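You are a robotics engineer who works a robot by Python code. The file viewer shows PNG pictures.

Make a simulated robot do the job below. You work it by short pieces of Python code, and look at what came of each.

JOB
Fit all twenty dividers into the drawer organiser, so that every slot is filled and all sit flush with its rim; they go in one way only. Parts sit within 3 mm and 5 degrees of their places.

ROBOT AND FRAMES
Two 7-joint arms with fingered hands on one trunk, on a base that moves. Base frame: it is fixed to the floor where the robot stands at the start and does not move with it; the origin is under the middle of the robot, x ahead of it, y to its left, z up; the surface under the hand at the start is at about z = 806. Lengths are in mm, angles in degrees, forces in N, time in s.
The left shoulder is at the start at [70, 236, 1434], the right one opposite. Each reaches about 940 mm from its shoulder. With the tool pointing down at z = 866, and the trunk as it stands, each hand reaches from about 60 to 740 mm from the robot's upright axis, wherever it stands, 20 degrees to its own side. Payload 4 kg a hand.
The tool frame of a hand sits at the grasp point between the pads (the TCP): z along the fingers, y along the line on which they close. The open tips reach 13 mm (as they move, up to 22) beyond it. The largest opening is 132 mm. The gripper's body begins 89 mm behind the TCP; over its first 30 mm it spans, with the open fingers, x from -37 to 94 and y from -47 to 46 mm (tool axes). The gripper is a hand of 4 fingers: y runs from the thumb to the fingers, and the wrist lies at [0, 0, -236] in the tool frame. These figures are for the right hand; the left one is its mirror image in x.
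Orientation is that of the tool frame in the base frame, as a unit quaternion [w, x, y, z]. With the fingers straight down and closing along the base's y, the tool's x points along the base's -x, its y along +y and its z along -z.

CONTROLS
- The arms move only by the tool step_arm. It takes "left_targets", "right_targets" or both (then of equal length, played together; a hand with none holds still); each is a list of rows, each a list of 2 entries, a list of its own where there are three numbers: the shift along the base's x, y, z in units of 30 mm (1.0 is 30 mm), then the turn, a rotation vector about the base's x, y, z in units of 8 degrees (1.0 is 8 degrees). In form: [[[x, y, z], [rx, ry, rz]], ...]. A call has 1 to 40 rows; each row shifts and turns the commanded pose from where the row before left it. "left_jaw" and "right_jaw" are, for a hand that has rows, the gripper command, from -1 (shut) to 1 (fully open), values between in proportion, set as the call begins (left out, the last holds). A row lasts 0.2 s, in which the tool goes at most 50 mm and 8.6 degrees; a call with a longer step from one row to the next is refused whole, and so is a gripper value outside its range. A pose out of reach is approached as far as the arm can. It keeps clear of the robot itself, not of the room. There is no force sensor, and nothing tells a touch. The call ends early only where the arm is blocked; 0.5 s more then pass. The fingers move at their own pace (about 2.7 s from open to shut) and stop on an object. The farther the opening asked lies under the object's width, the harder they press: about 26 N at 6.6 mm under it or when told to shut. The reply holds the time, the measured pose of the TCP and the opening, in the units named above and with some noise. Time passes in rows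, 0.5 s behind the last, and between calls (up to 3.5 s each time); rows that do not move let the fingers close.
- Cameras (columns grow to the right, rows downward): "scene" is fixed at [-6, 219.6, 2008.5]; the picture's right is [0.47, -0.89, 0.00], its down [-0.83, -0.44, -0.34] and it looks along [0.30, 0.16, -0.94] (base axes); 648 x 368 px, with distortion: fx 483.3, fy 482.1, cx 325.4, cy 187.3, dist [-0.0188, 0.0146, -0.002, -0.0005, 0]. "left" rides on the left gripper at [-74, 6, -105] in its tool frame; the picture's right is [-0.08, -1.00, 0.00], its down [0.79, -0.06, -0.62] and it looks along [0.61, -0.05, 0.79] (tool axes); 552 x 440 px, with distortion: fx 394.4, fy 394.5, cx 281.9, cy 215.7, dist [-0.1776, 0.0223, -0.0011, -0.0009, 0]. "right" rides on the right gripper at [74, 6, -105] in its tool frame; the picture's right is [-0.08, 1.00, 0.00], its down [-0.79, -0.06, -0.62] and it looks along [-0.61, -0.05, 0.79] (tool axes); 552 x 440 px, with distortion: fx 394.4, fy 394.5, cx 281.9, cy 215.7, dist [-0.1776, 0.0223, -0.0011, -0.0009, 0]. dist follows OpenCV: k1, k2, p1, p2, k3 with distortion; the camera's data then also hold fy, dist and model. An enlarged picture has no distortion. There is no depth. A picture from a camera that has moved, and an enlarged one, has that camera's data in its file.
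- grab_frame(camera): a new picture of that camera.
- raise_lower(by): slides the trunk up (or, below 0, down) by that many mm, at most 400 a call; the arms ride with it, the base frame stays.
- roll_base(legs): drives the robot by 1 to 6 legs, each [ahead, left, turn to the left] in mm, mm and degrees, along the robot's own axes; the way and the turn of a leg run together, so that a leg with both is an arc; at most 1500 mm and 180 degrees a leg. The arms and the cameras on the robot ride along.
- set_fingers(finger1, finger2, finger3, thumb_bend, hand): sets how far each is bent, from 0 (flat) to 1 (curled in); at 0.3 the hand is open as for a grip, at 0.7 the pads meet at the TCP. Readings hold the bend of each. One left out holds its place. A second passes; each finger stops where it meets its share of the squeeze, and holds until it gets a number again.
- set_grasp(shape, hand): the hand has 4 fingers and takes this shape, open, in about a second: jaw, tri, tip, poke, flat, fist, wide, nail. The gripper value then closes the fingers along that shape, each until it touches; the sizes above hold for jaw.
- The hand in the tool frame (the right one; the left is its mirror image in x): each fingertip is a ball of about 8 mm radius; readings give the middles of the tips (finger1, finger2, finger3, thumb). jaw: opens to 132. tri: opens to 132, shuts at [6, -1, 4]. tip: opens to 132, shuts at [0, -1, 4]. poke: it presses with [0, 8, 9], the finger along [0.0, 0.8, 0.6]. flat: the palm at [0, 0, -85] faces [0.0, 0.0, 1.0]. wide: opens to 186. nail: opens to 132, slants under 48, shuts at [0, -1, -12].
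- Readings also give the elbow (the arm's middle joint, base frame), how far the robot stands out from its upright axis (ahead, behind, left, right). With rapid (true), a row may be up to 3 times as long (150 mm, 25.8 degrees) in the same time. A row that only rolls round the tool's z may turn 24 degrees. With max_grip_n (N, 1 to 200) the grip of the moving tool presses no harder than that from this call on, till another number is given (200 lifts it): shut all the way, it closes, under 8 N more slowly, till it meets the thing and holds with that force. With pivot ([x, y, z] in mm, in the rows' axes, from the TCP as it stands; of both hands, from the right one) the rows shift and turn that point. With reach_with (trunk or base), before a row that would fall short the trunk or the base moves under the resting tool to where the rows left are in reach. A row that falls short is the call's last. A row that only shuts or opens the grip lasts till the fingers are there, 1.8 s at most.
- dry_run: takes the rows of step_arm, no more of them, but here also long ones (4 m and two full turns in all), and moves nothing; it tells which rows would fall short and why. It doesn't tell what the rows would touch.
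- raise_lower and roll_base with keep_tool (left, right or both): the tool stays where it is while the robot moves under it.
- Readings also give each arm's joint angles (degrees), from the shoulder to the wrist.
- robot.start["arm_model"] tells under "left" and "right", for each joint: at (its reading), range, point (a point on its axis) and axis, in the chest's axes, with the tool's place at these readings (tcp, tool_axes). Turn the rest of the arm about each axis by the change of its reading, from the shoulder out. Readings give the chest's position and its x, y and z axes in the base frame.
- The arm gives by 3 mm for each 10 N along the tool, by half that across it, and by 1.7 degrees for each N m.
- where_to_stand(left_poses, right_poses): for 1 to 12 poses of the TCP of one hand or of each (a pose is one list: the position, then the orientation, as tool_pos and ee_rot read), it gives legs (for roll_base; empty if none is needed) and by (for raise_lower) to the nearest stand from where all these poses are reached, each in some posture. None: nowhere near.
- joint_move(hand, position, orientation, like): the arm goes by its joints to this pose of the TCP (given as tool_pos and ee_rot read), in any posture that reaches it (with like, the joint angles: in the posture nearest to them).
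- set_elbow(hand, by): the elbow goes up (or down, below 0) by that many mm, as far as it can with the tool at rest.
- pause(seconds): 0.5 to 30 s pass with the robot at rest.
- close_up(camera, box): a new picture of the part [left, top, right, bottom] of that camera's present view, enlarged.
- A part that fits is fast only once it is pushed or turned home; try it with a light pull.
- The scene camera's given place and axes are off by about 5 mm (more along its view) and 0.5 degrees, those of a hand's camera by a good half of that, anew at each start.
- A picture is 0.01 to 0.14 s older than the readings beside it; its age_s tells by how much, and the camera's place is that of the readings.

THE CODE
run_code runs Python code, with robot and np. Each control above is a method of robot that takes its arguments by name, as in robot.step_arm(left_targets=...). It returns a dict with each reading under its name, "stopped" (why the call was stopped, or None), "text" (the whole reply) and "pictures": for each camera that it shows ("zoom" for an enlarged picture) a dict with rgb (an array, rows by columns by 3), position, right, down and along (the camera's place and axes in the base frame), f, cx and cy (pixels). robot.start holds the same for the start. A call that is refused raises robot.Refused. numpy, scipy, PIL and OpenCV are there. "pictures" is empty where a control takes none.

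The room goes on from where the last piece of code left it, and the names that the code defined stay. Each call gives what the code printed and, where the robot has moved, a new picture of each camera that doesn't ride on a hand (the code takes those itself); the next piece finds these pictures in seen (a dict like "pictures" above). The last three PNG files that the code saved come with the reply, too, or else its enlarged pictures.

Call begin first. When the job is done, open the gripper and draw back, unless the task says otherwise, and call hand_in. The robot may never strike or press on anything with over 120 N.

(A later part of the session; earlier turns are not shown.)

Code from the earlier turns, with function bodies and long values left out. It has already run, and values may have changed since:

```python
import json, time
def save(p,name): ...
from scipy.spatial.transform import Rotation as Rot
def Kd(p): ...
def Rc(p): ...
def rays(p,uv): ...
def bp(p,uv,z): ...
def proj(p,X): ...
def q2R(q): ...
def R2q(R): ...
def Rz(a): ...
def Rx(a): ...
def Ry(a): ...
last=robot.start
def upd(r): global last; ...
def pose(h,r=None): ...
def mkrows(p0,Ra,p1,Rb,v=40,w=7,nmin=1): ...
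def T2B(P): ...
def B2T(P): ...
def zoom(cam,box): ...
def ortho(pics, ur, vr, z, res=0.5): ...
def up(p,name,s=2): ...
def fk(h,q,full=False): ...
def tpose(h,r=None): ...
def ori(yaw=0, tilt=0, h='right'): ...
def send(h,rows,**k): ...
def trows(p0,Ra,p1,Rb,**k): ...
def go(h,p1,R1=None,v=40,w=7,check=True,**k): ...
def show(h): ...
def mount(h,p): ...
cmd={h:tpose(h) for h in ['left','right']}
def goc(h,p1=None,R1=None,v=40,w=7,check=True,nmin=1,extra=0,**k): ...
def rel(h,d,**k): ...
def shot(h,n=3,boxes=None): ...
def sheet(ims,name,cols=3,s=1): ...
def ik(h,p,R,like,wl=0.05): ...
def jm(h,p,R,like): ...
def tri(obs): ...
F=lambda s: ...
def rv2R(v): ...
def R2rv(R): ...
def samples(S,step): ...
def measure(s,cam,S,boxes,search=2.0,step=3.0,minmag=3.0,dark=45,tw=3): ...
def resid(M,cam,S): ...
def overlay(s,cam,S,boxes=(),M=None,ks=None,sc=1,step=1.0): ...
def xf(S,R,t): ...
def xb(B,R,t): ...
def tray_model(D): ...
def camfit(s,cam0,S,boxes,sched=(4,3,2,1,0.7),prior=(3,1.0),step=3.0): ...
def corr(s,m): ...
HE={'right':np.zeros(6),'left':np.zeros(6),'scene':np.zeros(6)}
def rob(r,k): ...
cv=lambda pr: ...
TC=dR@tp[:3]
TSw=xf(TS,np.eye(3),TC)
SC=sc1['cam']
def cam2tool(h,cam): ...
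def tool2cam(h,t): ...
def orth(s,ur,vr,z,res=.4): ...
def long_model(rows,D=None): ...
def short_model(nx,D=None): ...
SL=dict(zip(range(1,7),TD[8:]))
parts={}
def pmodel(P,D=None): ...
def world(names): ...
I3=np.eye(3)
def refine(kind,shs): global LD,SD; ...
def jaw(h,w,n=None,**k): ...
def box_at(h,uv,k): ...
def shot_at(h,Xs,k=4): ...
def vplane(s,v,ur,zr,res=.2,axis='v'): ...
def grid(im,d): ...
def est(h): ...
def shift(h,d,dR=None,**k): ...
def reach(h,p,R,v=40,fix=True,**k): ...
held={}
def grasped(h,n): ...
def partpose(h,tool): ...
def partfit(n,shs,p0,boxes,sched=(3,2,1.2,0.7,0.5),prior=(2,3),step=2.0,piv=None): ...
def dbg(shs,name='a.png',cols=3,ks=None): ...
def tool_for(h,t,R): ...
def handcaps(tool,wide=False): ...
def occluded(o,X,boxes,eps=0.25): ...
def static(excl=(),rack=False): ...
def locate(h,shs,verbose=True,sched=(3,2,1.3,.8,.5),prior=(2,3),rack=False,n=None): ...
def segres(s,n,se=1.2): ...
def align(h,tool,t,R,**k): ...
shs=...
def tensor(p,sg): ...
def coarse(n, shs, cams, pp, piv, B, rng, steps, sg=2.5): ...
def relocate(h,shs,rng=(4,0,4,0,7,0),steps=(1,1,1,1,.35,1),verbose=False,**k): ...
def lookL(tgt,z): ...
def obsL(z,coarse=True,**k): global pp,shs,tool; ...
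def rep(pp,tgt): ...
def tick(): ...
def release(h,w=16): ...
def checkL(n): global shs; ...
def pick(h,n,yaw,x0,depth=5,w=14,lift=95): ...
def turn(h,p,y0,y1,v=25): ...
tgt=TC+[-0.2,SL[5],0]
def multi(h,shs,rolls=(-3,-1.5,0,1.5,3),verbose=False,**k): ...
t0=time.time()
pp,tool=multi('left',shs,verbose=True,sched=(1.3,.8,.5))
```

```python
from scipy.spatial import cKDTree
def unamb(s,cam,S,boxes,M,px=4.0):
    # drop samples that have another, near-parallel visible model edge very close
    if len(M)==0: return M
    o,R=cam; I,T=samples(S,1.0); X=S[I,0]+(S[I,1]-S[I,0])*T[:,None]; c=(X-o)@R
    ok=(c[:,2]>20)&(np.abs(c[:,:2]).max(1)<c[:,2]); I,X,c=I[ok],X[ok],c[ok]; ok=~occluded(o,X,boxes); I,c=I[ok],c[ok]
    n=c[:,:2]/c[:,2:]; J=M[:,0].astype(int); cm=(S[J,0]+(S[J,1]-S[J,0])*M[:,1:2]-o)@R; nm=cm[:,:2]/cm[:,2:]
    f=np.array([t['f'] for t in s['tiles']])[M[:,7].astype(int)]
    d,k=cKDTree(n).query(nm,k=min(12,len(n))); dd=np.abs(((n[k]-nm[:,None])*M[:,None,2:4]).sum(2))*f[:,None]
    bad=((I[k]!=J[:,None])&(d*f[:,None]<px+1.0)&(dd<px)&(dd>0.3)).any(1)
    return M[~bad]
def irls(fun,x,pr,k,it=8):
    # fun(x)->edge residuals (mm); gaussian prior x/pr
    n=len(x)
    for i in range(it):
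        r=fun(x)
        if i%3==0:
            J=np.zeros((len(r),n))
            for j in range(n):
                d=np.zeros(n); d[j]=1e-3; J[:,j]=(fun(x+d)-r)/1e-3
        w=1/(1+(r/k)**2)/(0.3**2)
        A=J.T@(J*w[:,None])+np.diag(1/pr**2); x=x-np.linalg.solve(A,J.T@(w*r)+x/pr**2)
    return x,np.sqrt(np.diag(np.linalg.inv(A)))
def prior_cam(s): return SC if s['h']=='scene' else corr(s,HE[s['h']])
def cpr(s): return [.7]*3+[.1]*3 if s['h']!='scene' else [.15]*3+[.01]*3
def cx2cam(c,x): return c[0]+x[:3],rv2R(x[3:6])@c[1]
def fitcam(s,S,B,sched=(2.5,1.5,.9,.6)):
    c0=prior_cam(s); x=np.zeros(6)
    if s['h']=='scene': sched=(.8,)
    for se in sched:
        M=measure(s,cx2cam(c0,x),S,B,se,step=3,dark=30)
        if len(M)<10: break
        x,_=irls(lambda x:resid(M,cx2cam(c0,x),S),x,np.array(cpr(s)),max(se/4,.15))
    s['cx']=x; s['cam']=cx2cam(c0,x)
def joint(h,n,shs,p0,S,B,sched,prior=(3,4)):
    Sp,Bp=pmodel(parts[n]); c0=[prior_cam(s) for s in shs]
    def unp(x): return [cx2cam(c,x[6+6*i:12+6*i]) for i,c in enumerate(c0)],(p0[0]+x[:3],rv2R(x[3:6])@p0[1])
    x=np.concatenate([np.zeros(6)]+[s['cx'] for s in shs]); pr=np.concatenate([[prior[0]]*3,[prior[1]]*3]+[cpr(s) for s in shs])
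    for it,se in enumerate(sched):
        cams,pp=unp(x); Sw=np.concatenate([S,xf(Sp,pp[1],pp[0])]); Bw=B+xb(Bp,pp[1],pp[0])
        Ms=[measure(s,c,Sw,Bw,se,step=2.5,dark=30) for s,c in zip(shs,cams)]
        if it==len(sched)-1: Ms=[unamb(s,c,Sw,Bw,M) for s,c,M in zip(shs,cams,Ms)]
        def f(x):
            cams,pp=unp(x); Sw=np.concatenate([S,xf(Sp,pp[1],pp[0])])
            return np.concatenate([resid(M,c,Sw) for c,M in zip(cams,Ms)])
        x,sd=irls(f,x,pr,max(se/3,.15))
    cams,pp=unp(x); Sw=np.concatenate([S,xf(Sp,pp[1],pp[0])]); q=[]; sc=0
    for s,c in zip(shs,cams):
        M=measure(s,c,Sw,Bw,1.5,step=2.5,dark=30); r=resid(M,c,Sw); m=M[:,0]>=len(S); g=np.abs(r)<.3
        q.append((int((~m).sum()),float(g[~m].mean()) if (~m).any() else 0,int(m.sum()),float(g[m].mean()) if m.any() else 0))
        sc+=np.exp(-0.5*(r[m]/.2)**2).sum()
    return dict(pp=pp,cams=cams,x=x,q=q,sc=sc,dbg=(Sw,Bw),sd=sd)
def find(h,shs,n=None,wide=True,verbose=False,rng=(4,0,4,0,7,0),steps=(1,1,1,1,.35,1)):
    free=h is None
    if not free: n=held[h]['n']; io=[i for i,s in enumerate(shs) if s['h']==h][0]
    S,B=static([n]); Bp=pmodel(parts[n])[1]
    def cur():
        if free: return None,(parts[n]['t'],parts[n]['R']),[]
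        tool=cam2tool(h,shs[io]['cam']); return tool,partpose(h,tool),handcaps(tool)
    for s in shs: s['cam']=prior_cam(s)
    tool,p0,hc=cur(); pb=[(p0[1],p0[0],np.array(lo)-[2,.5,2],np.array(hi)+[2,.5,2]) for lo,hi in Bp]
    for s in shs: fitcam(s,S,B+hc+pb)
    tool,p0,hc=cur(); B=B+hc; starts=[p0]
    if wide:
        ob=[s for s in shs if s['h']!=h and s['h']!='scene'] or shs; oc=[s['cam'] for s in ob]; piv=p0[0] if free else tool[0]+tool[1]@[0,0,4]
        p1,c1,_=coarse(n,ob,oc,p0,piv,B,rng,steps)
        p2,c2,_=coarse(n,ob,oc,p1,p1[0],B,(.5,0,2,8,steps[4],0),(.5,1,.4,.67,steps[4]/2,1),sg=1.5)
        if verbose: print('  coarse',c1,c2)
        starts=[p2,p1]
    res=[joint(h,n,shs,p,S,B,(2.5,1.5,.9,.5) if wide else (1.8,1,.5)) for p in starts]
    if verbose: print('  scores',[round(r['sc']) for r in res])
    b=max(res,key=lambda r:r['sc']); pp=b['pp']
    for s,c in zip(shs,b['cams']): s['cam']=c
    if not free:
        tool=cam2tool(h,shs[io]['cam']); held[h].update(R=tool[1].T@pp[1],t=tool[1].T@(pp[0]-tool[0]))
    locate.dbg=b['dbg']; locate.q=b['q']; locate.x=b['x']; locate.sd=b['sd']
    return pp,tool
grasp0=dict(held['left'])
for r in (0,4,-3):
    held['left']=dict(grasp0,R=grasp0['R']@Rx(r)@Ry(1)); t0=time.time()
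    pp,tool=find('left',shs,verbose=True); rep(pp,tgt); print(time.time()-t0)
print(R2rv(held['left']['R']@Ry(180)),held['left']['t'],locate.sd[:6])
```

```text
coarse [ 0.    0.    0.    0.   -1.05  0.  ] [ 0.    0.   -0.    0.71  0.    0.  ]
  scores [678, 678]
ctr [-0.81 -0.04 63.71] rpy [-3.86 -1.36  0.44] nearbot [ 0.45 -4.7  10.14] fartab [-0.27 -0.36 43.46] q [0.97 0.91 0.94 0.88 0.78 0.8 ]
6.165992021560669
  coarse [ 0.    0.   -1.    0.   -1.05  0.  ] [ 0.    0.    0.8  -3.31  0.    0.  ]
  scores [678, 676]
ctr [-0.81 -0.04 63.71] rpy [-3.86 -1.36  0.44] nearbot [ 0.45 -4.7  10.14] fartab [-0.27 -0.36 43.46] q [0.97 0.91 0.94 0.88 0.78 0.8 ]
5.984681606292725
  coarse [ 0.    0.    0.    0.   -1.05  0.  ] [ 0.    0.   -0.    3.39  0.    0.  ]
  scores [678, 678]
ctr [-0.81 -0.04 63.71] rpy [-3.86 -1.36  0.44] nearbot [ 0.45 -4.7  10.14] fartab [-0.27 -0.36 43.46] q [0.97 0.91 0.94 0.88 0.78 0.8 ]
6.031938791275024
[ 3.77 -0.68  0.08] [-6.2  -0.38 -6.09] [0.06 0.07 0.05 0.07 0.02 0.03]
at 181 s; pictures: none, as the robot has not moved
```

```python
def obsL(z,wide=True):
    global shs,pp,tool
    shs=lookL(tgt,z); pp,tool=find('left',shs,wide=wide); r=rep(pp,tgt)
    assert locate.q[1][3]>.7 and locate.q[0][3]>.7 and locate.q[1][1]>.7,'weak fit'
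    return r
def rpy(R): return Rot.from_matrix(R).as_euler('xyz',degrees=True)
def insertL(Rt=I3):
    for i in range(5):
        align('left',tool,tgt+[0,0,54],Rt,w=3); nb,fb=obsL(54); a=rpy(pp[1])
        if abs(nb[1])<.45 and abs(fb[1])<.7 and abs(nb[0]+172)<.6 and abs(a[0])<.7 and abs(a[1])<.4: break
    else: raise RuntimeError('no convergence')
    shift('left',[-(nb[0]+172)*.6,-nb[1]*.6,-nb[2]-5],v=3,extra=2); nb,fb=obsL(44)
    assert nb[2]<-3.3 and abs(rpy(pp[1])[1])<.7,'near end caught'
    for i in range(3):
        align('left',tool,tgt+[0,0,28],Rt,v=4); nb,fb=obsL(28)
        assert abs(rpy(pp[1])[1])<.8,'pitched'
        if abs(fb[1])<.6 and abs(fb[0]-172)<.6: break
    shift('left',[-(fb[0]-172)*.5,-fb[1]*.4,-11],v=3,extra=2); nb,fb=obsL(18)
    assert fb[2]<-5 and abs(rpy(pp[1])[1])<.8,'far end caught'
    align('left',tool,tgt+[0,0,1.5],Rt,v=4); nb,fb=obsL(1)
    e=pp[0]-tgt; assert e[2]<3
    shift('left',[-e[0],-e[1]*.7,-e[2]-.2],extra=2); obsL(0,wide=False)
def checkL(n):
    global shs
    shs=lookL(tgt,0)[1:]; q,_=find(None,shs,n=n,wide=False); parts[n]['t'],parts[n]['R']=q; rep(q,tgt)
def finishL(n):
    release('left'); shift('left',[0,0,25],v=10); shift('left',[0,0,65]); checkL(n)
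insertL(); finishL('L5'); dbg(shs[:1],cols=2)
```

```text
ctr [ 0.62 -0.82 53.23] rpy [0.15 0.24 0.04] nearbot [ 0.41 -0.81  4.36] fartab [ 0.51 -0.64 28.1 ] q [0.96 0.9  0.97 0.9  0.77 0.51]
ctr [-0.25 -0.48 54.81] rpy [0.11 0.16 0.03] nearbot [-0.39 -0.47  5.7 ] fartab [-0.32 -0.34 29.93] q [0.97 0.9  0.96 0.87 0.76 0.5 ]
ctr [ 0.12  0.36 53.46] rpy [-0.29  0.03  0.53] nearbot [ 0.1  -1.48  3.95] fartab [ 0.1   1.84 28.96] q [0.96 0.86 0.96 0.89 0.78 0.59]
ctr [-0.04 -0.13 53.89] rpy [ 0.14  0.2  -0.43] nearbot [-0.21  1.28  4.88] fartab [-0.13 -1.36 28.9 ] q [0.93 0.9  0.97 0.89 0.77 0.52]
ctr [-0.18  0.24 54.68] rpy [0.17 0.26 0.14] nearbot [-0.41 -0.05  5.86] fartab [-0.3   0.74 29.51] q [0.97 0.87 0.95 0.88 0.76 0.55]
Traceback (most recent call last):
  File "code45", line 29, in <module>
    insertL(); finishL('L5'); dbg(shs[:1],cols=2)
    ~~~~~~~^^
  File "code45", line 12, in insertL
    else: raise RuntimeError('no convergence')
          ^^^^^^^^^^^^^^^^^^^^^^^^^^^^^^^^^^^^
RuntimeError: no convergence
at 184 s; pictures: scene, 724_zoom.png, 725_zoom.png, 727_zoom.png
```

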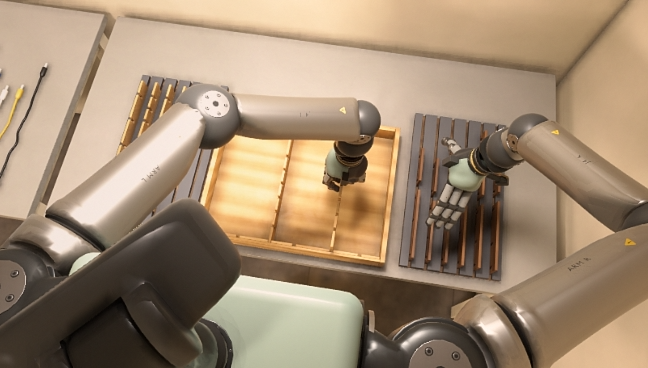

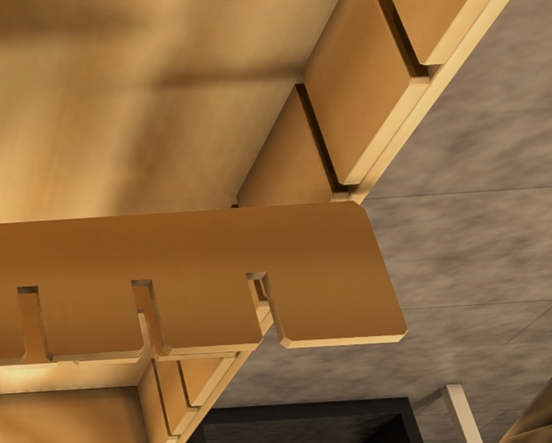

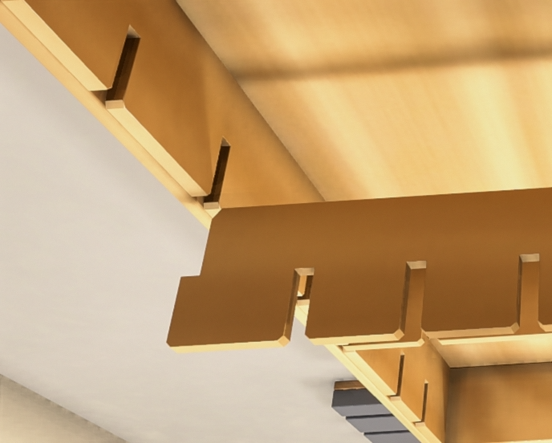

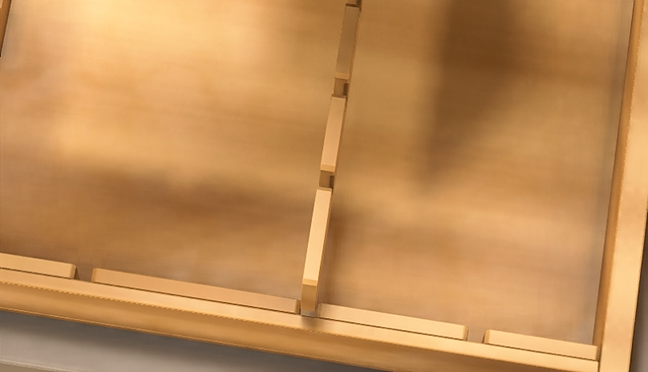

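```python
def steer(h,t,R,g=.5,gz=1.0,**k):
    # move the held part toward (t,R); lateral and angular errors only by the share g
    d=np.array(t,float)-pp[0]; rv=R2rv(R@pp[1].T)
    dl=np.array([x*(g if abs(x)<1.2 else 1) for x in d]); dl[2]=d[2]*gz
    rv=np.array([x*(g if abs(x)<.8 else 1) for x in rv])
    k.setdefault('v',4); k.setdefault('w',3)
    return align(h,tool,pp[0]+dl,rv2R(rv)@pp[1],**k)
def insertL(stage=0):
    if stage<=0:
        align('left',tool,tgt+[0,0,54],I3,w=3); obsL(54)
    if stage<=1:
        for i in range(5):
            nb,fb=rep(pp,tgt); a=rpy(pp[1])
            if abs(nb[1])<.9 and abs(fb[1])<1.2 and abs(nb[0]+172)<.8 and abs(a[0])<.8 and abs(a[1])<.5: break
            steer('left',tgt+[0,0,54],I3,.6); obsL(54)
        else: raise RuntimeError('no convergence')
        steer('left',tgt+[0,0,44],I3,v=3); nb,fb=obsL(44)
        assert nb[2]<-3 and abs(rpy(pp[1])[1])<.9,'near end caught'
    if stage<=2:
        for i in range(3):
            steer('left',tgt+[0,0,28],I3,.6); nb,fb=obsL(28)
            assert abs(rpy(pp[1])[1])<1,'pitched'
            if abs(fb[1])<.9 and abs(fb[0]-172)<.7: break
        steer('left',tgt+[0,0,17],I3,v=3); nb,fb=obsL(18)
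        assert fb[2]<-4.5 and abs(rpy(pp[1])[1])<1,'far end caught'
    steer('left',tgt+[0,0,2],I3); nb,fb=obsL(1)
    assert (pp[0]-tgt)[2]<3.5
    steer('left',tgt+[0,0,-.2],I3,.6); obsL(0,wide=False)
insertL(1); finishL('L5'); dbg(shs[:1],cols=2)
```

```text
ctr [-0.18  0.24 54.68] rpy [0.17 0.26 0.14] nearbot [-0.41 -0.05  5.86] fartab [-0.3   0.74 29.51] q [0.97 0.87 0.95 0.88 0.76 0.55]
ctr [ 0.29  0.33 42.79] rpy [-0.26 -0.24  0.15] nearbot [ 0.5  -0.36 -7.52] fartab [ 0.39  0.67 19.11] q [0.99 0.91 0.96 0.9  0.77 0.57]
ctr [ 0.71 -0.34 29.13] rpy [0.09 0.02 0.06] nearbot [  0.7   -0.43 -20.42] fartab [ 0.71 -0.13  4.68] q [0.98 0.93 0.96 0.88 0.78 0.53]
ctr [ 0.07  0.2  27.78] rpy [0.11 0.44 0.23] nearbot [ -0.31  -0.41 -20.5 ] fartab [-0.13  0.94  2.05] q [0.98 0.91 0.96 0.89 0.77 0.53]
ctr [ 0.04  0.08 27.83] rpy [0.11 0.42 0.2 ] nearbot [ -0.31  -0.42 -20.52] fartab [-0.14  0.73  2.18] q [0.97 0.91 0.96 0.9  0.77 0.52]
ctr [ 0.7   0.13 16.83] rpy [0.05 1.34 0.21] nearbot [ -0.41  -0.46 -28.74] fartab [  0.09   0.77 -11.57] q [0.99 0.91 0.95 0.9  0.77 0.45]
Traceback (most recent call last):
  File "code46", line 30, in <module>
    insertL(1); finishL('L5'); dbg(shs[:1],cols=2)
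    ~~~~~~~^^^
  File "code46", line 26, in insertL
    assert fb[2]<-4.5 and abs(rpy(pp[1])[1])<1,'far end caught'
           ^^^^^^^^^^^^^^^^^^^^^^^^^^^^^^^^^^^
AssertionError: far end caught
at 191 s; pictures: scene, 773_zoom.png, 774_zoom.png, 776_zoom.png
```

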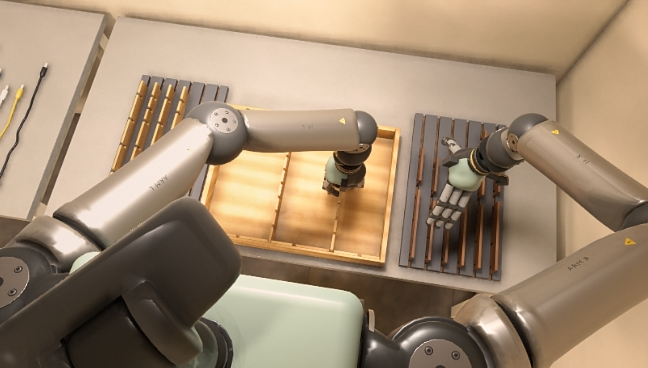

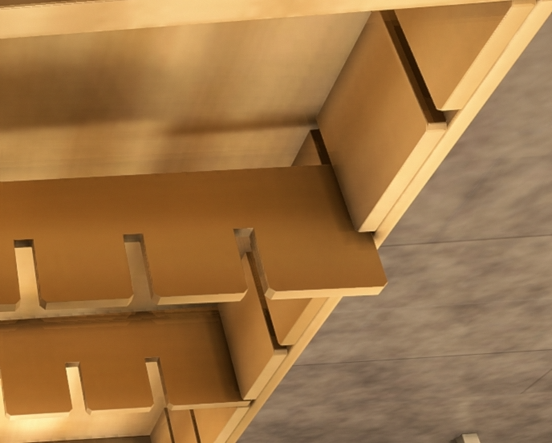

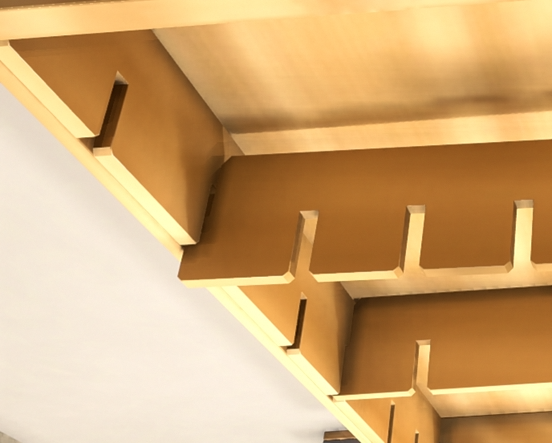

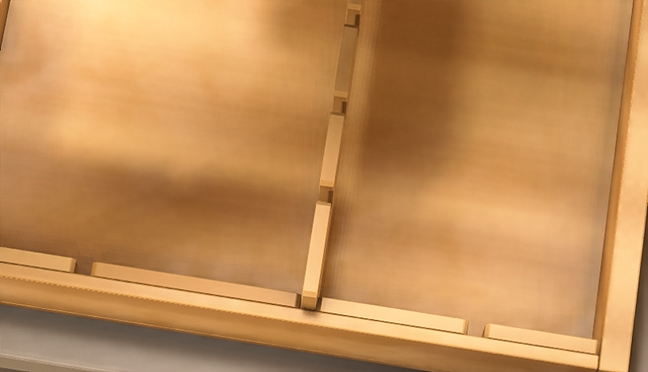

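```python
shift('left',[0,0.2,0],Rz(-.35),extra=2); obsL(17)
shift('left',[-.2,0,-12],v=3,extra=2); obsL(5)
```

```text
ctr [ 0.67  0.18 16.92] rpy [-0.    1.29  0.2 ] nearbot [ -0.4   -0.44 -28.78] fartab [  0.07   0.79 -11.36] q [0.96 0.91 0.95 0.89 0.77 0.46]
ctr [0.87 0.47 5.65] rpy [0.1  1.55 0.09] nearbot [ -0.41   0.29 -39.28] fartab [  0.14   0.77 -23.39] q [0.97 0.96 0.93 0.85 0.76 0.49]
at 193 s; pictures: scene, 793_zoom.png, 794_zoom.png, 796_zoom.png
```

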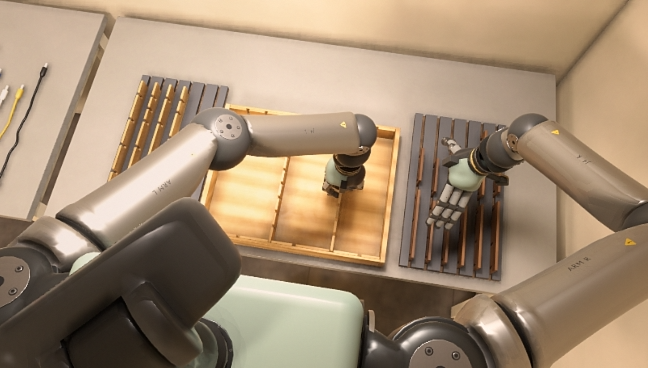

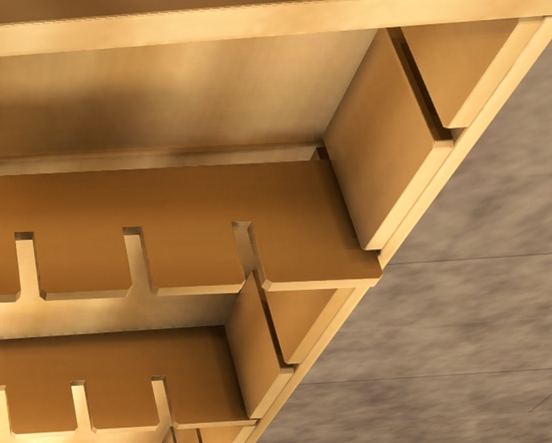

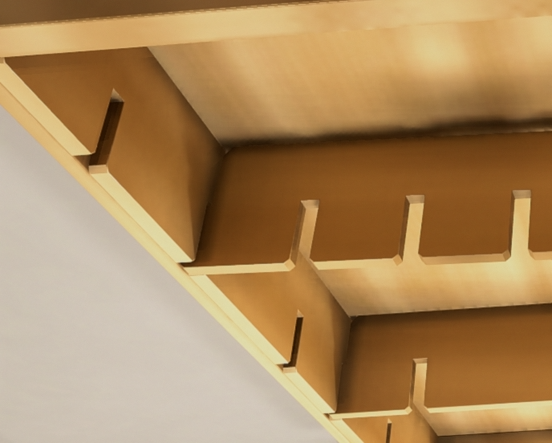

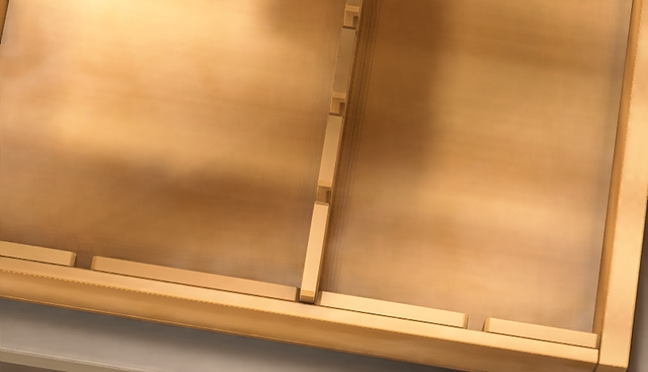

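```python
shift('left',[-.4,-.3,-6],Ry(-.7),v=2,extra=2); obsL(0)
e=pp[0]-tgt
if e[2]<1.2:
    shift('left',[-e[0]*.6,-e[1]*.6,-.5],extra=2); obsL(0,wide=False); finishL('L5')
dbg(shs[:1],cols=2)
```

```text
ctr [-0.24  0.52  0.23] rpy [-0.25  0.07  0.1 ] nearbot [ -0.3    0.   -49.18] fartab [ -0.27   0.71 -24.37] q [0.93 0.95 0.94 0.86 0.78 0.59]
ctr [-0.26  0.18  0.22] rpy [0.13 0.06 0.05] nearbot [ -0.31   0.15 -49.21] fartab [ -0.28   0.4  -24.35] q [0.99 0.98 0.93 0.87 0.79 0.61]
ctr [-0.32 -0.43  0.35] rpy [ 0.81 -0.03 -0.07] nearbot [ -0.29   0.49 -49.33] fartab [ -0.31  -0.29 -23.97] q [0.94 0.86 0.78 0.96]
at 199 s; pictures: scene, a.png
```

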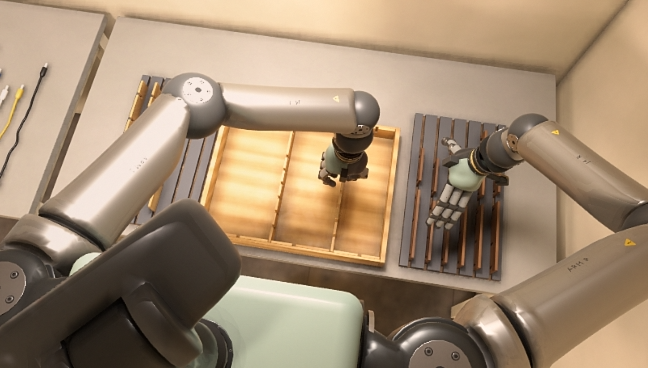

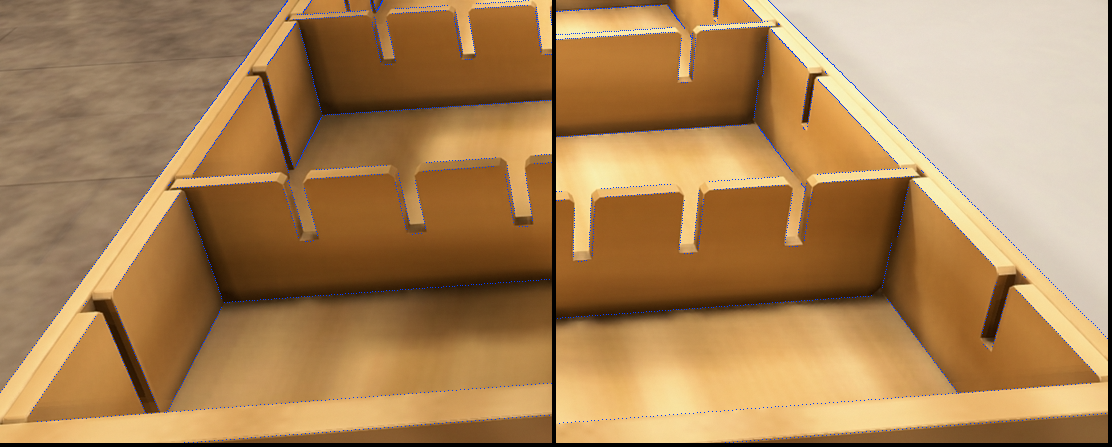

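```python
def lookL(tgt,z):
    sg=-1 if cmd['left'][1][0,0]<0 else 1
    sL=shot_at('left',[tgt+[60*sg,0,z-5],tgt+[170*sg,0,z/3-15]],[2,3])
    sR=shot_at('right',[tgt+[-140,0,z/2-20],tgt+[140,0,z/2-20]],3)
    sS=shot_at('scene',[tgt+[-130,0,z/2-10]],6)
    return [sL,sR,sS]
goc('left',[520,600,955],ori(0,0,'left')); goc('left',[526,823,930],ori(0,0,'left')); show('left')
pick('left','L2',0,7)
turn('left',[500,560,955],0,180)
goc('right',[490,200,960],ori(90,-20)); show('right')
tgt=TC+[0,SL[2],0]
reach('left',*tool_for('left',tgt+[0,0,64],I3),v=25,fix=False); show('left')
obsL(64); dbg(shs)
```

```text
left [525.62 823.43 928.  ] [-0.13 -0.09 -0.09] w 16.9 q [85.0, 55.4, -120.9, 72.5, -55.2, 7.1, -160.1] elb [ 286.94  846.29 1399.5 ]
grasp err [-0.18 -0.79 -4.65] width 1.8 [[-23.4, 7.8, 5.4], [0.2, 8.0, 5.1], [23.6, 7.4, 5.3], [0.6, -8.1, 2.7]]
lifted width 1.8
right [489.02 198.88 958.8 ] [  0.66 -19.98  89.92] w 184.9 q [85.6, 41.8, -117.1, 100.6, -44.4, 2.8, -33.5] elb [ 342.78 -106.58 1394.2 ]
left [500.73 466.77 913.8 ] [   0.04    0.23 -179.86] w 1.3 q [71.0, 26.9, -99.2, 86.9, -70.8, -16.3, 58.8] elb [ 368.74  703.08 1324.2 ]
ctr [ 0.51  0.09 63.72] rpy [ 3.58 -0.24  0.32] nearbot [ 0.7   2.23 13.5 ] fartab [ 0.6   2.57 40.09] q [0.97 0.97 0.94 0.92 0.89 0.95]
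at 223 s; pictures: scene, a.png
```

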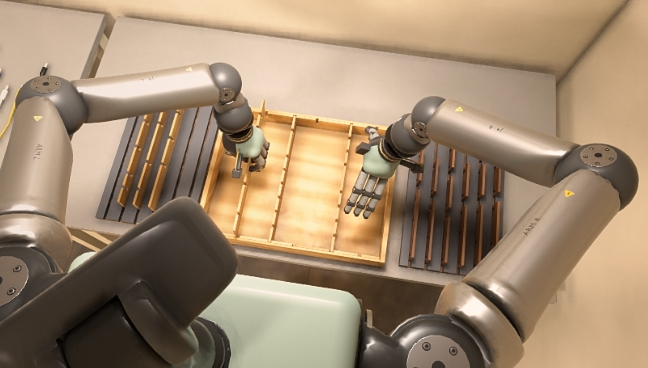

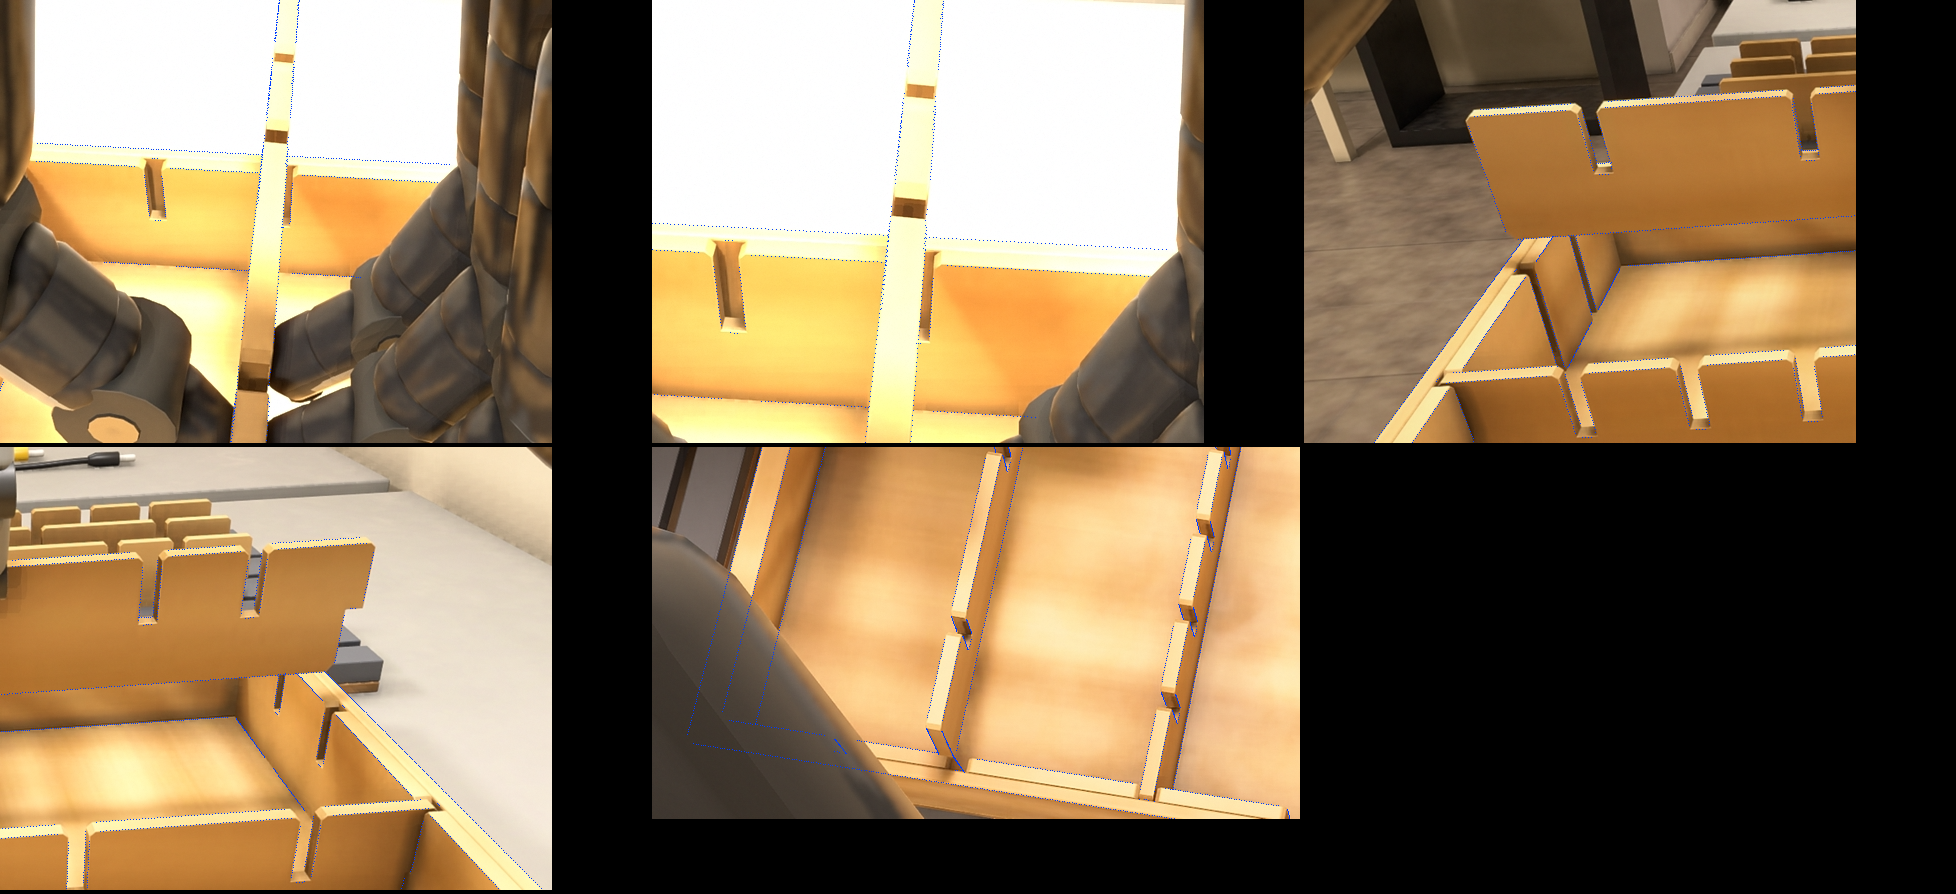

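```python
def insertL(stage=0):
    if stage<=0:
        align('left',tool,tgt+[0,0,54],I3,w=3); obsL(54)
    if stage<=1:
        for i in range(5):
            t,R=pp; nb=t+R@[-172,0,-49.6]-tgt; fb=t+R@[172,0,-24.4]-tgt; a=rpy(R)
            if abs(nb[1])<.9 and abs(fb[1])<1.2 and abs(nb[0]+172)<.8 and abs(a[0])<.8 and abs(a[1])<.5: break
            steer('left',tgt+[0,0,54],I3,.6); obsL(54)
        else: raise RuntimeError('no convergence')
        steer('left',tgt+[0,0,44],I3,v=3); nb,fb=obsL(44)
        assert nb[2]<-2.8 and abs(rpy(pp[1])[1])<1.2,'near end caught'
    if stage<=2:
        for i in range(3):
            steer('left',tgt+[0,0,29],I3,.6); nb,fb=obsL(28)
            assert abs(rpy(pp[1])[1])<1.6,'pitched'
            if abs(fb[1])<.9 and abs(fb[0]-172)<.7: break
        steer('left',tgt+[0,0,17],I3,v=3); nb,fb=obsL(18)
        assert fb[2]<-3.5 and abs(rpy(pp[1])[1])<1.8,'far end caught'
    steer('left',tgt+[0,0,3],I3); nb,fb=obsL(1)
    assert (pp[0]-tgt)[2]<6
    steer('left',tgt+[0,0,-.3],I3,.6); obsL(0)
    assert (pp[0]-tgt)[2]<1 and abs(rpy(pp[1])[1])<.3,'not seated'
insertL(); finishL('L2'); dbg(shs[:1],cols=2)
```

```text
ctr [ 0.37 -0.41 53.78] rpy [-0.   -0.01 -0.07] nearbot [ 0.38 -0.2   4.15] fartab [ 0.38 -0.61 29.4 ] q [0.97 0.98 0.94 0.94 0.89 0.96]
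ctr [-0.47 -0.93 43.03] rpy [ 0.04  0.07 -0.22] nearbot [-0.53 -0.22 -6.36] fartab [-0.5  -1.58 18.42] q [0.99 0.93 0.92 0.91 0.89 0.92]
ctr [ 0.25  0.62 29.32] rpy [ 0.01 -0.02  0.05] nearbot [  0.27   0.46 -20.34] fartab [0.26 0.79 4.97] q [0.96 0.94 0.89 0.92 0.9  0.92]
ctr [-0.25 -0.23 17.35] rpy [ 0.02 -0.04  0.01] nearbot [ -0.21  -0.25 -32.38] fartab [-0.23 -0.18 -6.92] q [0.97 0.98 0.9  0.92 0.9  0.92]
ctr [0.44 0.3  3.06] rpy [ 0.05 -0.04 -0.01] nearbot [  0.48   0.37 -46.67] fartab [  0.46   0.29 -21.21] q [0.98 0.96 0.91 0.92 0.9  0.94]
ctr [ 0.5  -0.14  0.14] rpy [0.08 0.   0.02] nearbot [  0.5   -0.12 -49.45] fartab [  0.5   -0.05 -24.28] q [0.93 0.93 0.91 0.9  0.9  0.96]
ctr [ 0.46 -0.17  0.18] rpy [-0.03 -0.02 -0.04] nearbot [  0.47  -0.06 -49.47] fartab [  0.47  -0.3  -24.16] q [0.91 0.91 0.89 0.97]
at 234 s; pictures: scene, a.png
```

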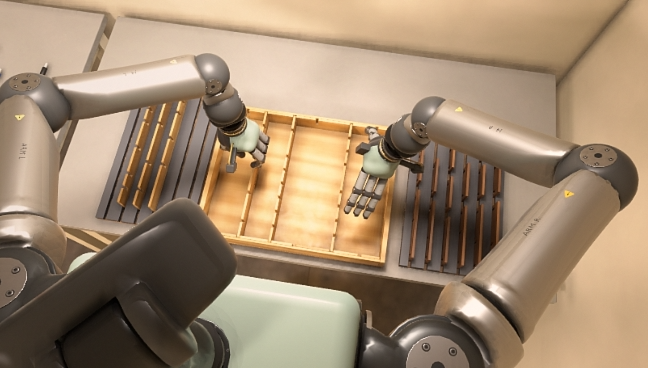

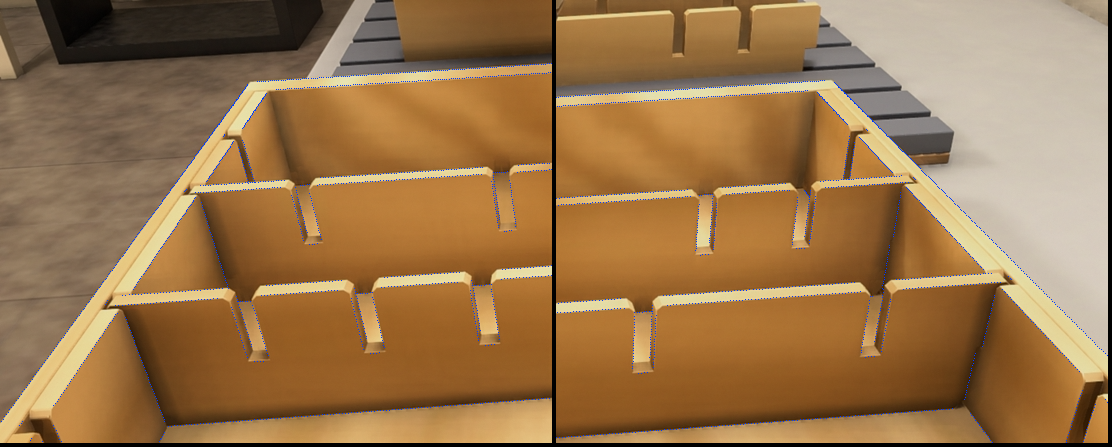

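```python
shift('left',[0,0,-65]); shift('left',[0,0,-24.6],v=10,extra=1); print(est('left')[0]-tgt)
jaw('left',0,n=5); shift('left',[-1.8,0,-.2],nmin=2,extra=2); shift('left',[.5,0,0],extra=1)
jaw('left',16,n=4); shift('left',[0,0,25],v=10); shift('left',[0,0,65]); checkL('L2')
def finishL(n):
    shift('left',[-1.2-(pp[0]-TC)[0],0,0],nmin=2,extra=1); shift('left',[.4,0,0],extra=1)
    release('left'); shift('left',[0,0,25],v=10); shift('left',[0,0,65]); checkL(n)
turn('left',[526,783,940],180,0,v=35)
pick('left','L4',0,-7)
goc('right',[490,60,960],ori(90,-20)); show('right')
goc('left',[500,400,955],v=25)
tgt=TC+[-.1,SL[4],0]
reach('left',*tool_for('left',tgt+[0,0,64],I3),v=25,fix=False); show('left')
obsL(64); dbg(shs)
```

```text
[ 9.33  1.02 -5.57]
ctr [-0.55 -0.21  0.19] rpy [ 0.57 -0.01 -0.04] nearbot [ -0.54   0.39 -49.44] fartab [ -0.54  -0.09 -24.17] q [0.9  0.94 0.89 0.95]
grasp err [-1.19 -0.7  -5.86] width 0.2 [[-22.7, 8.6, 6.5], [-0.5, 9.4, 5.2], [23.5, 9.7, 4.7], [0.0, -8.6, 4.0]]
lifted width 0.2
right [490.3   58.51 960.9 ] [  0.62 -20.15  90.02] w 184.9 q [87.9, 56.4, -120.8, 95.9, -45.4, 11.5, -50.6] elb [ 280.18 -169.66 1413.5 ]
left [483.5 331.6 913.1] [ 0.23 -0.04  0.03] w 0.2 q [80.1, 3.8, -115.6, 79.0, -62.5, -5.2, -103.9] elb [ 404.96  567.   1359.5 ]
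ctr [ 1.67  1.78 62.99] rpy [-3.84  0.03 -0.14] nearbot [ 1.63 -1.11 13.59] fartab [ 1.65 -0.29 38.55] q [0.9  0.94 0.9  0.87 0.6  0.87]
at 265 s; pictures: scene, a.png
```

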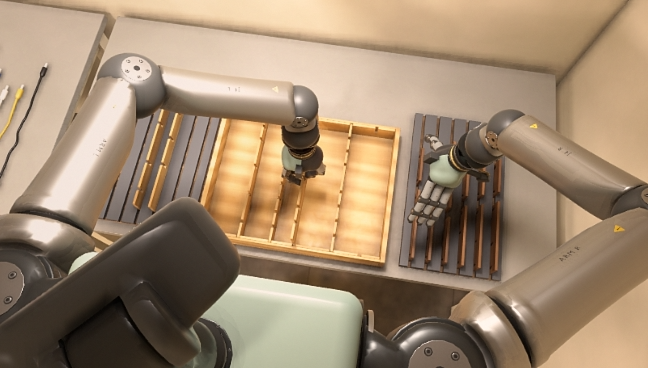

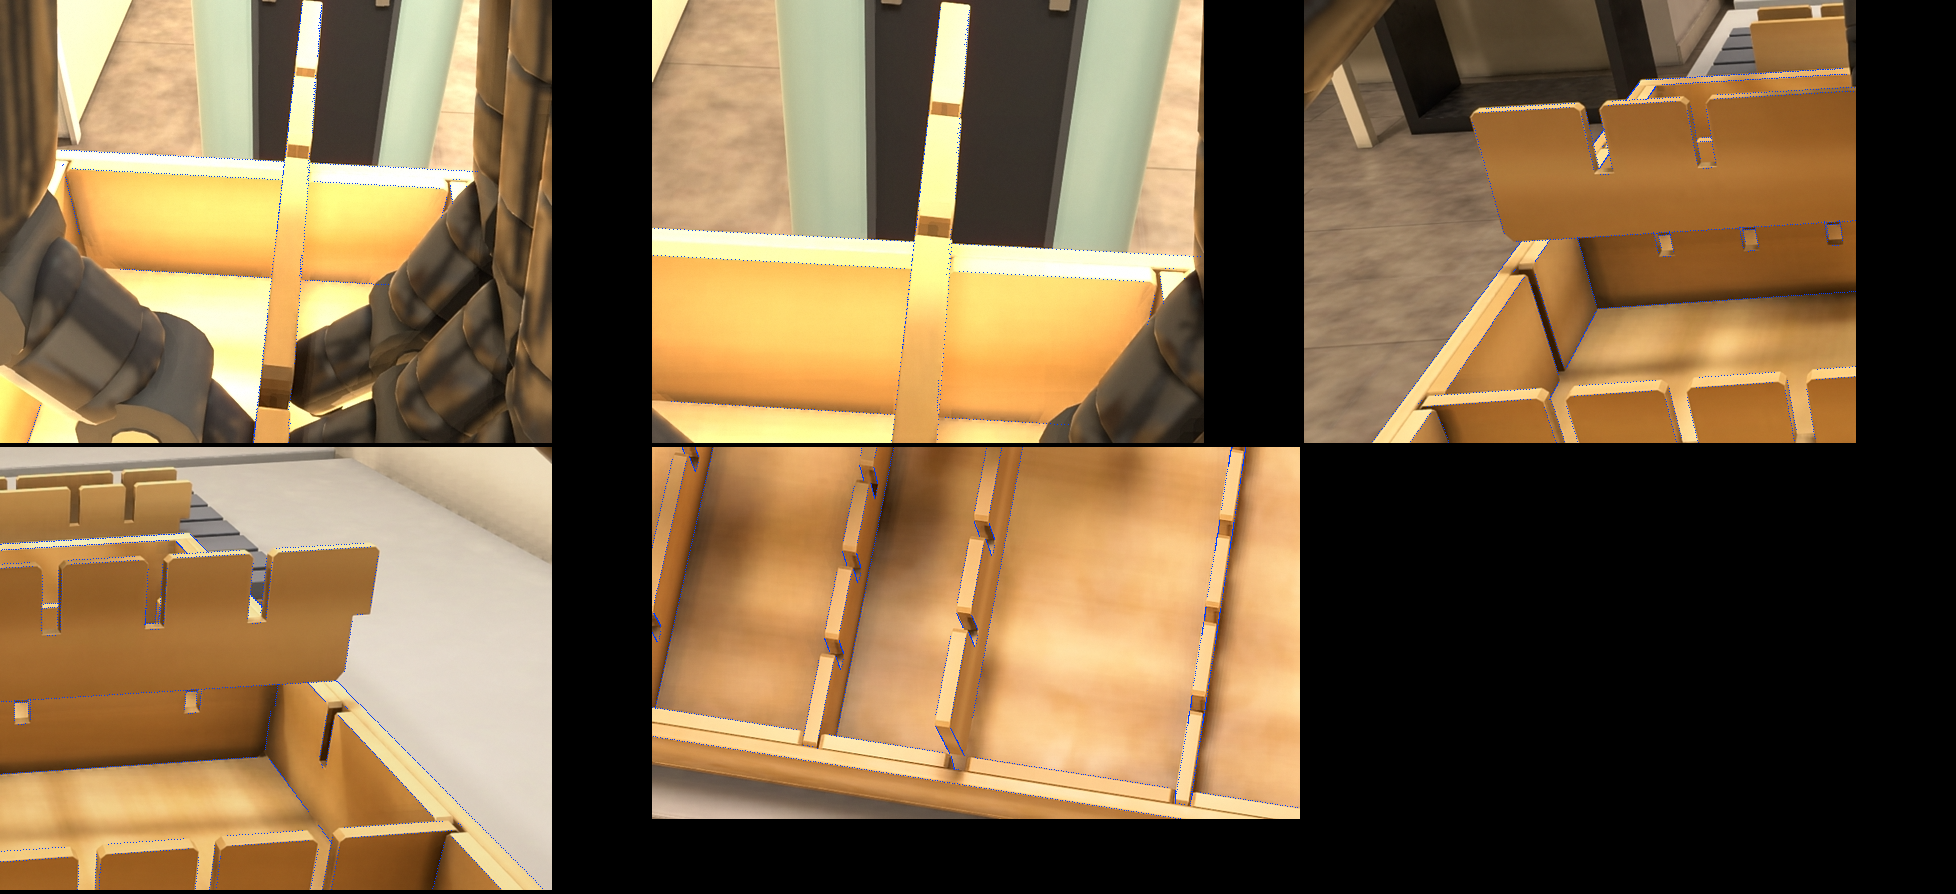

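```python
insertL(); finishL('L4'); dbg(shs,'b.png',cols=2)
goc('left',[530,743,940],ori(0,0,'left'))
pick('left','L6',0,0)
goc('right',[490,-10,975],ori(90,-12)); show('right')
goc('left',[500,300,955],v=25)
tgt=TC+[-.1,SL[6],0]
p,R=tool_for('left',tgt,I3); print(robot.dry_run(left_targets=trows(*cmd['left'],p,R))['text'])
```

```text
ctr [-0.73  0.79 55.15] rpy [-0.14 -0.07  0.12] nearbot [-0.67  0.3   5.35] fartab [-0.7   1.11 30.95] q [0.92 0.9  0.91 0.92 0.58 0.78]
ctr [ 0.1  -0.19 43.49] rpy [-0.06 -0.11  0.  ] nearbot [ 0.2  -0.24 -6.44] fartab [ 0.15 -0.21 19.43] q [0.94 0.91 0.93 0.91 0.59 0.79]
ctr [ 0.09  0.25 28.83] rpy [0.24 0.07 0.17] nearbot [  0.03  -0.07 -20.57] fartab [0.06 0.87 4.23] q [0.94 0.94 0.88 0.94 0.57 0.76]
ctr [-0.3  -0.59 17.  ] rpy [ 0.45  0.15 -0.07] nearbot [ -0.43   0.   -32.16] fartab [-0.36 -0.6  -7.84] q [0.95 0.86 0.88 0.92 0.58 0.81]
ctr [-0.2   0.11  3.05] rpy [0.31 0.17 0.01] nearbot [ -0.34   0.35 -46.04] fartab [ -0.27   0.27 -21.85] q [0.93 0.92 0.89 0.81 0.58 0.63]
ctr [ 0.46 -0.05  0.08] rpy [-0.15 -0.01  0.08] nearbot [  0.47  -0.41 -49.54] fartab [  0.46   0.11 -24.3 ] q [0.92 0.92 0.89 0.92 0.59 0.7 ]
ctr [-0.21  0.55  0.01] rpy [0.01 0.05 0.14] nearbot [ -0.26   0.15 -49.43] fartab [ -0.24   0.97 -24.56] q [0.9  0.92 0.57 0.69]
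grasp err [ 0.11  0.   -4.85] width 0.8 [[-22.4, 8.2, 5.1], [0.0, 8.6, 5.5], [22.8, 8.7, 4.8], [-0.2, -10.6, 2.5]]
lifted width 1.0
right [487.92 -11.41 974.6 ] [  0.52 -12.08  89.96] w 184.9 q [93.2, 59.9, -122.9, 95.8, -53.2, 8.7, -54.5] elb [ 266.28 -183.58 1428.7 ]
left hand would fall short: row 5 (row 5: joint 2 at its end (1 is at the shoulder); short by 34.0 mm and 0.0 degrees; the last pose is in reach with the trunk moved by -100.0 mm; with reach_with the robot looks for a place from which the rows are in reach)
left fingertips at the last pose, as now bent (base frame): [[432.0, 330.0, 846.0], [411.0, 322.0, 846.0], [389.0, 315.0, 846.0], [416.0, 306.0, 848.0]]
at 293 s; pictures: scene, b.png
```

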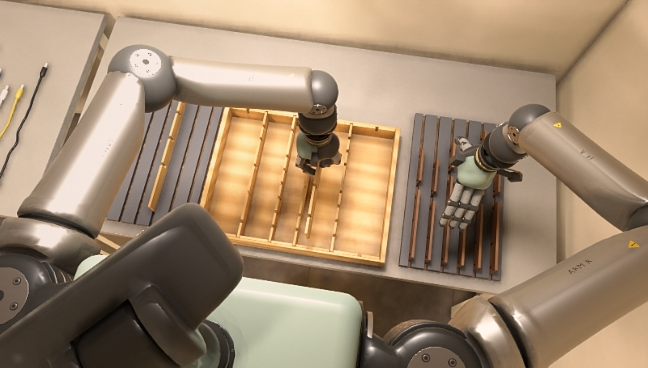

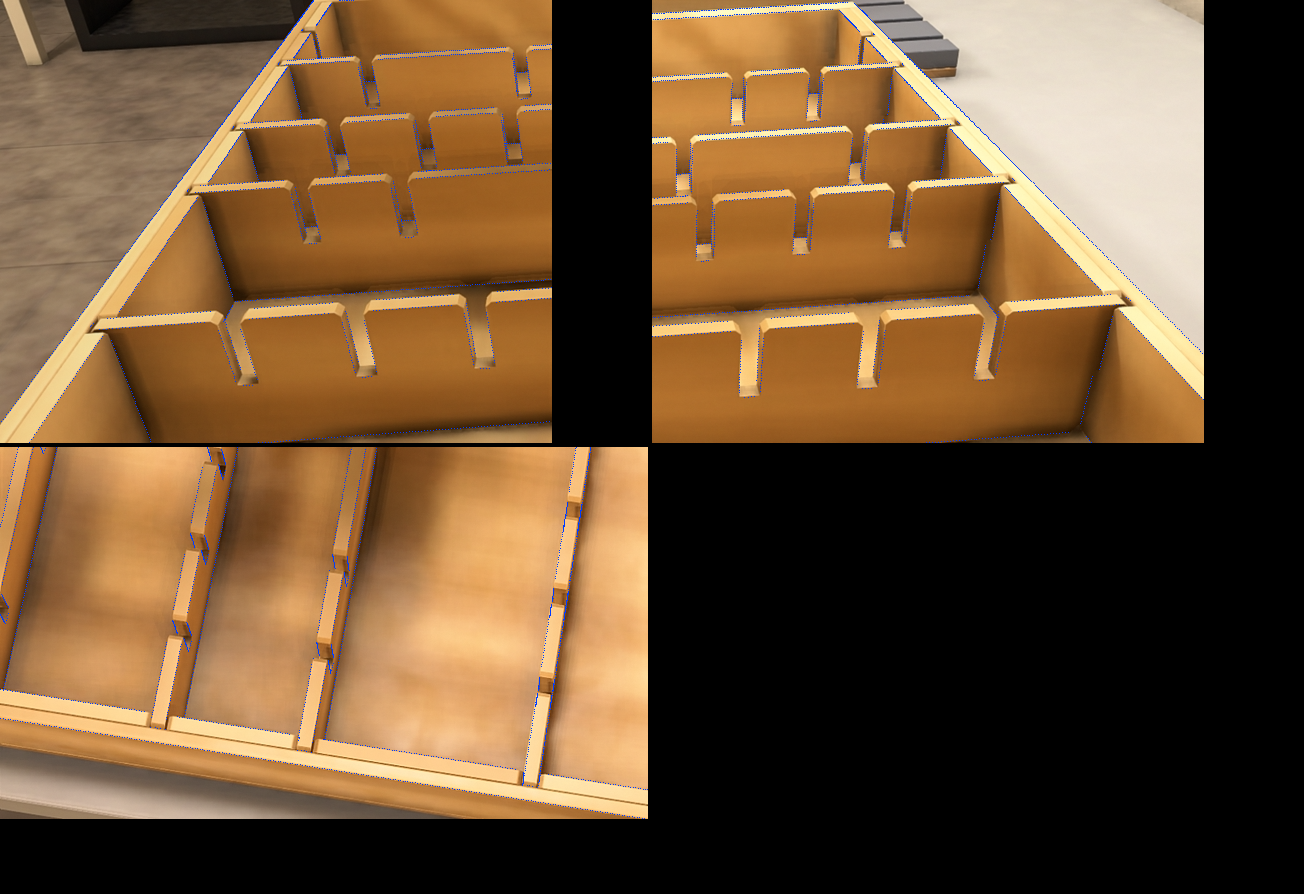

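```python
r=upd(robot.raise_lower(by=-110,keep_tool='both')); print(r['stopped']); show('left'); show('right')
for h in cmd: print(h,cmd[h][0],est(h)[0])
p,R=tool_for('left',tgt,I3); print(robot.dry_run(left_targets=trows(*cmd['left'],p,R))['text'])
def traycheck(upd_=False):
    global SC
    s=shot_at('scene',[TC+[a,b,-10] for a in (-140,140) for b in (-170,0,170)],5.5); B=static()[1]; x=np.zeros(3)
    def cam(x):
        R=Rz(x[2]).T; return TC+R@(SC[0]-TC-[x[0],x[1],0]),R@SC[1]
    for se in (2,1,.6):
        M=measure(s,cam(x),TSw,B,se); x,_=irls(lambda x:resid(M,cam(x),TSw),x,np.array([3,3,1.]),max(se/4,.15))
    r=resid(M,cam(x),TSw); print('tray moved by',x,len(r),(np.abs(r)<.25).mean())
    if upd_: SC=cam(x)
    return x
SC0=SC
traycheck()
```

```text
None
left [497.89 297.2  956.7 ] [-0.02 -0.11 -0.09] w 1.4 q [95.2, 3.3, -104.6, 86.0, -75.9, 6.0, -97.3] elb [ 414.13  562.9  1339.6 ]
right [487.19 -11.06 975.3 ] [  0.45 -11.99  89.97] w 184.9 q [109.8, 64.2, -121.6, 103.9, -67.5, 14.4, -50.7] elb [ 235.65 -196.48 1356.7 ]
left [500. 300. 955.] [497.91 297.58 956.04]
right [490. -10. 975.] [487.01 -12.01 975.  ]
every row is in reach
left fingertips at the last pose, as now bent (base frame): [[432.0, 330.0, 847.0], [410.0, 323.0, 847.0], [388.0, 315.0, 847.0], [415.0, 307.0, 849.0]]
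tray moved by [-0.04  0.05 -0.02] 1420 0.7866197183098591
at 295 s; pictures: scene, 1108_zoom.png, 1109_zoom.png, 1110_zoom.png
```

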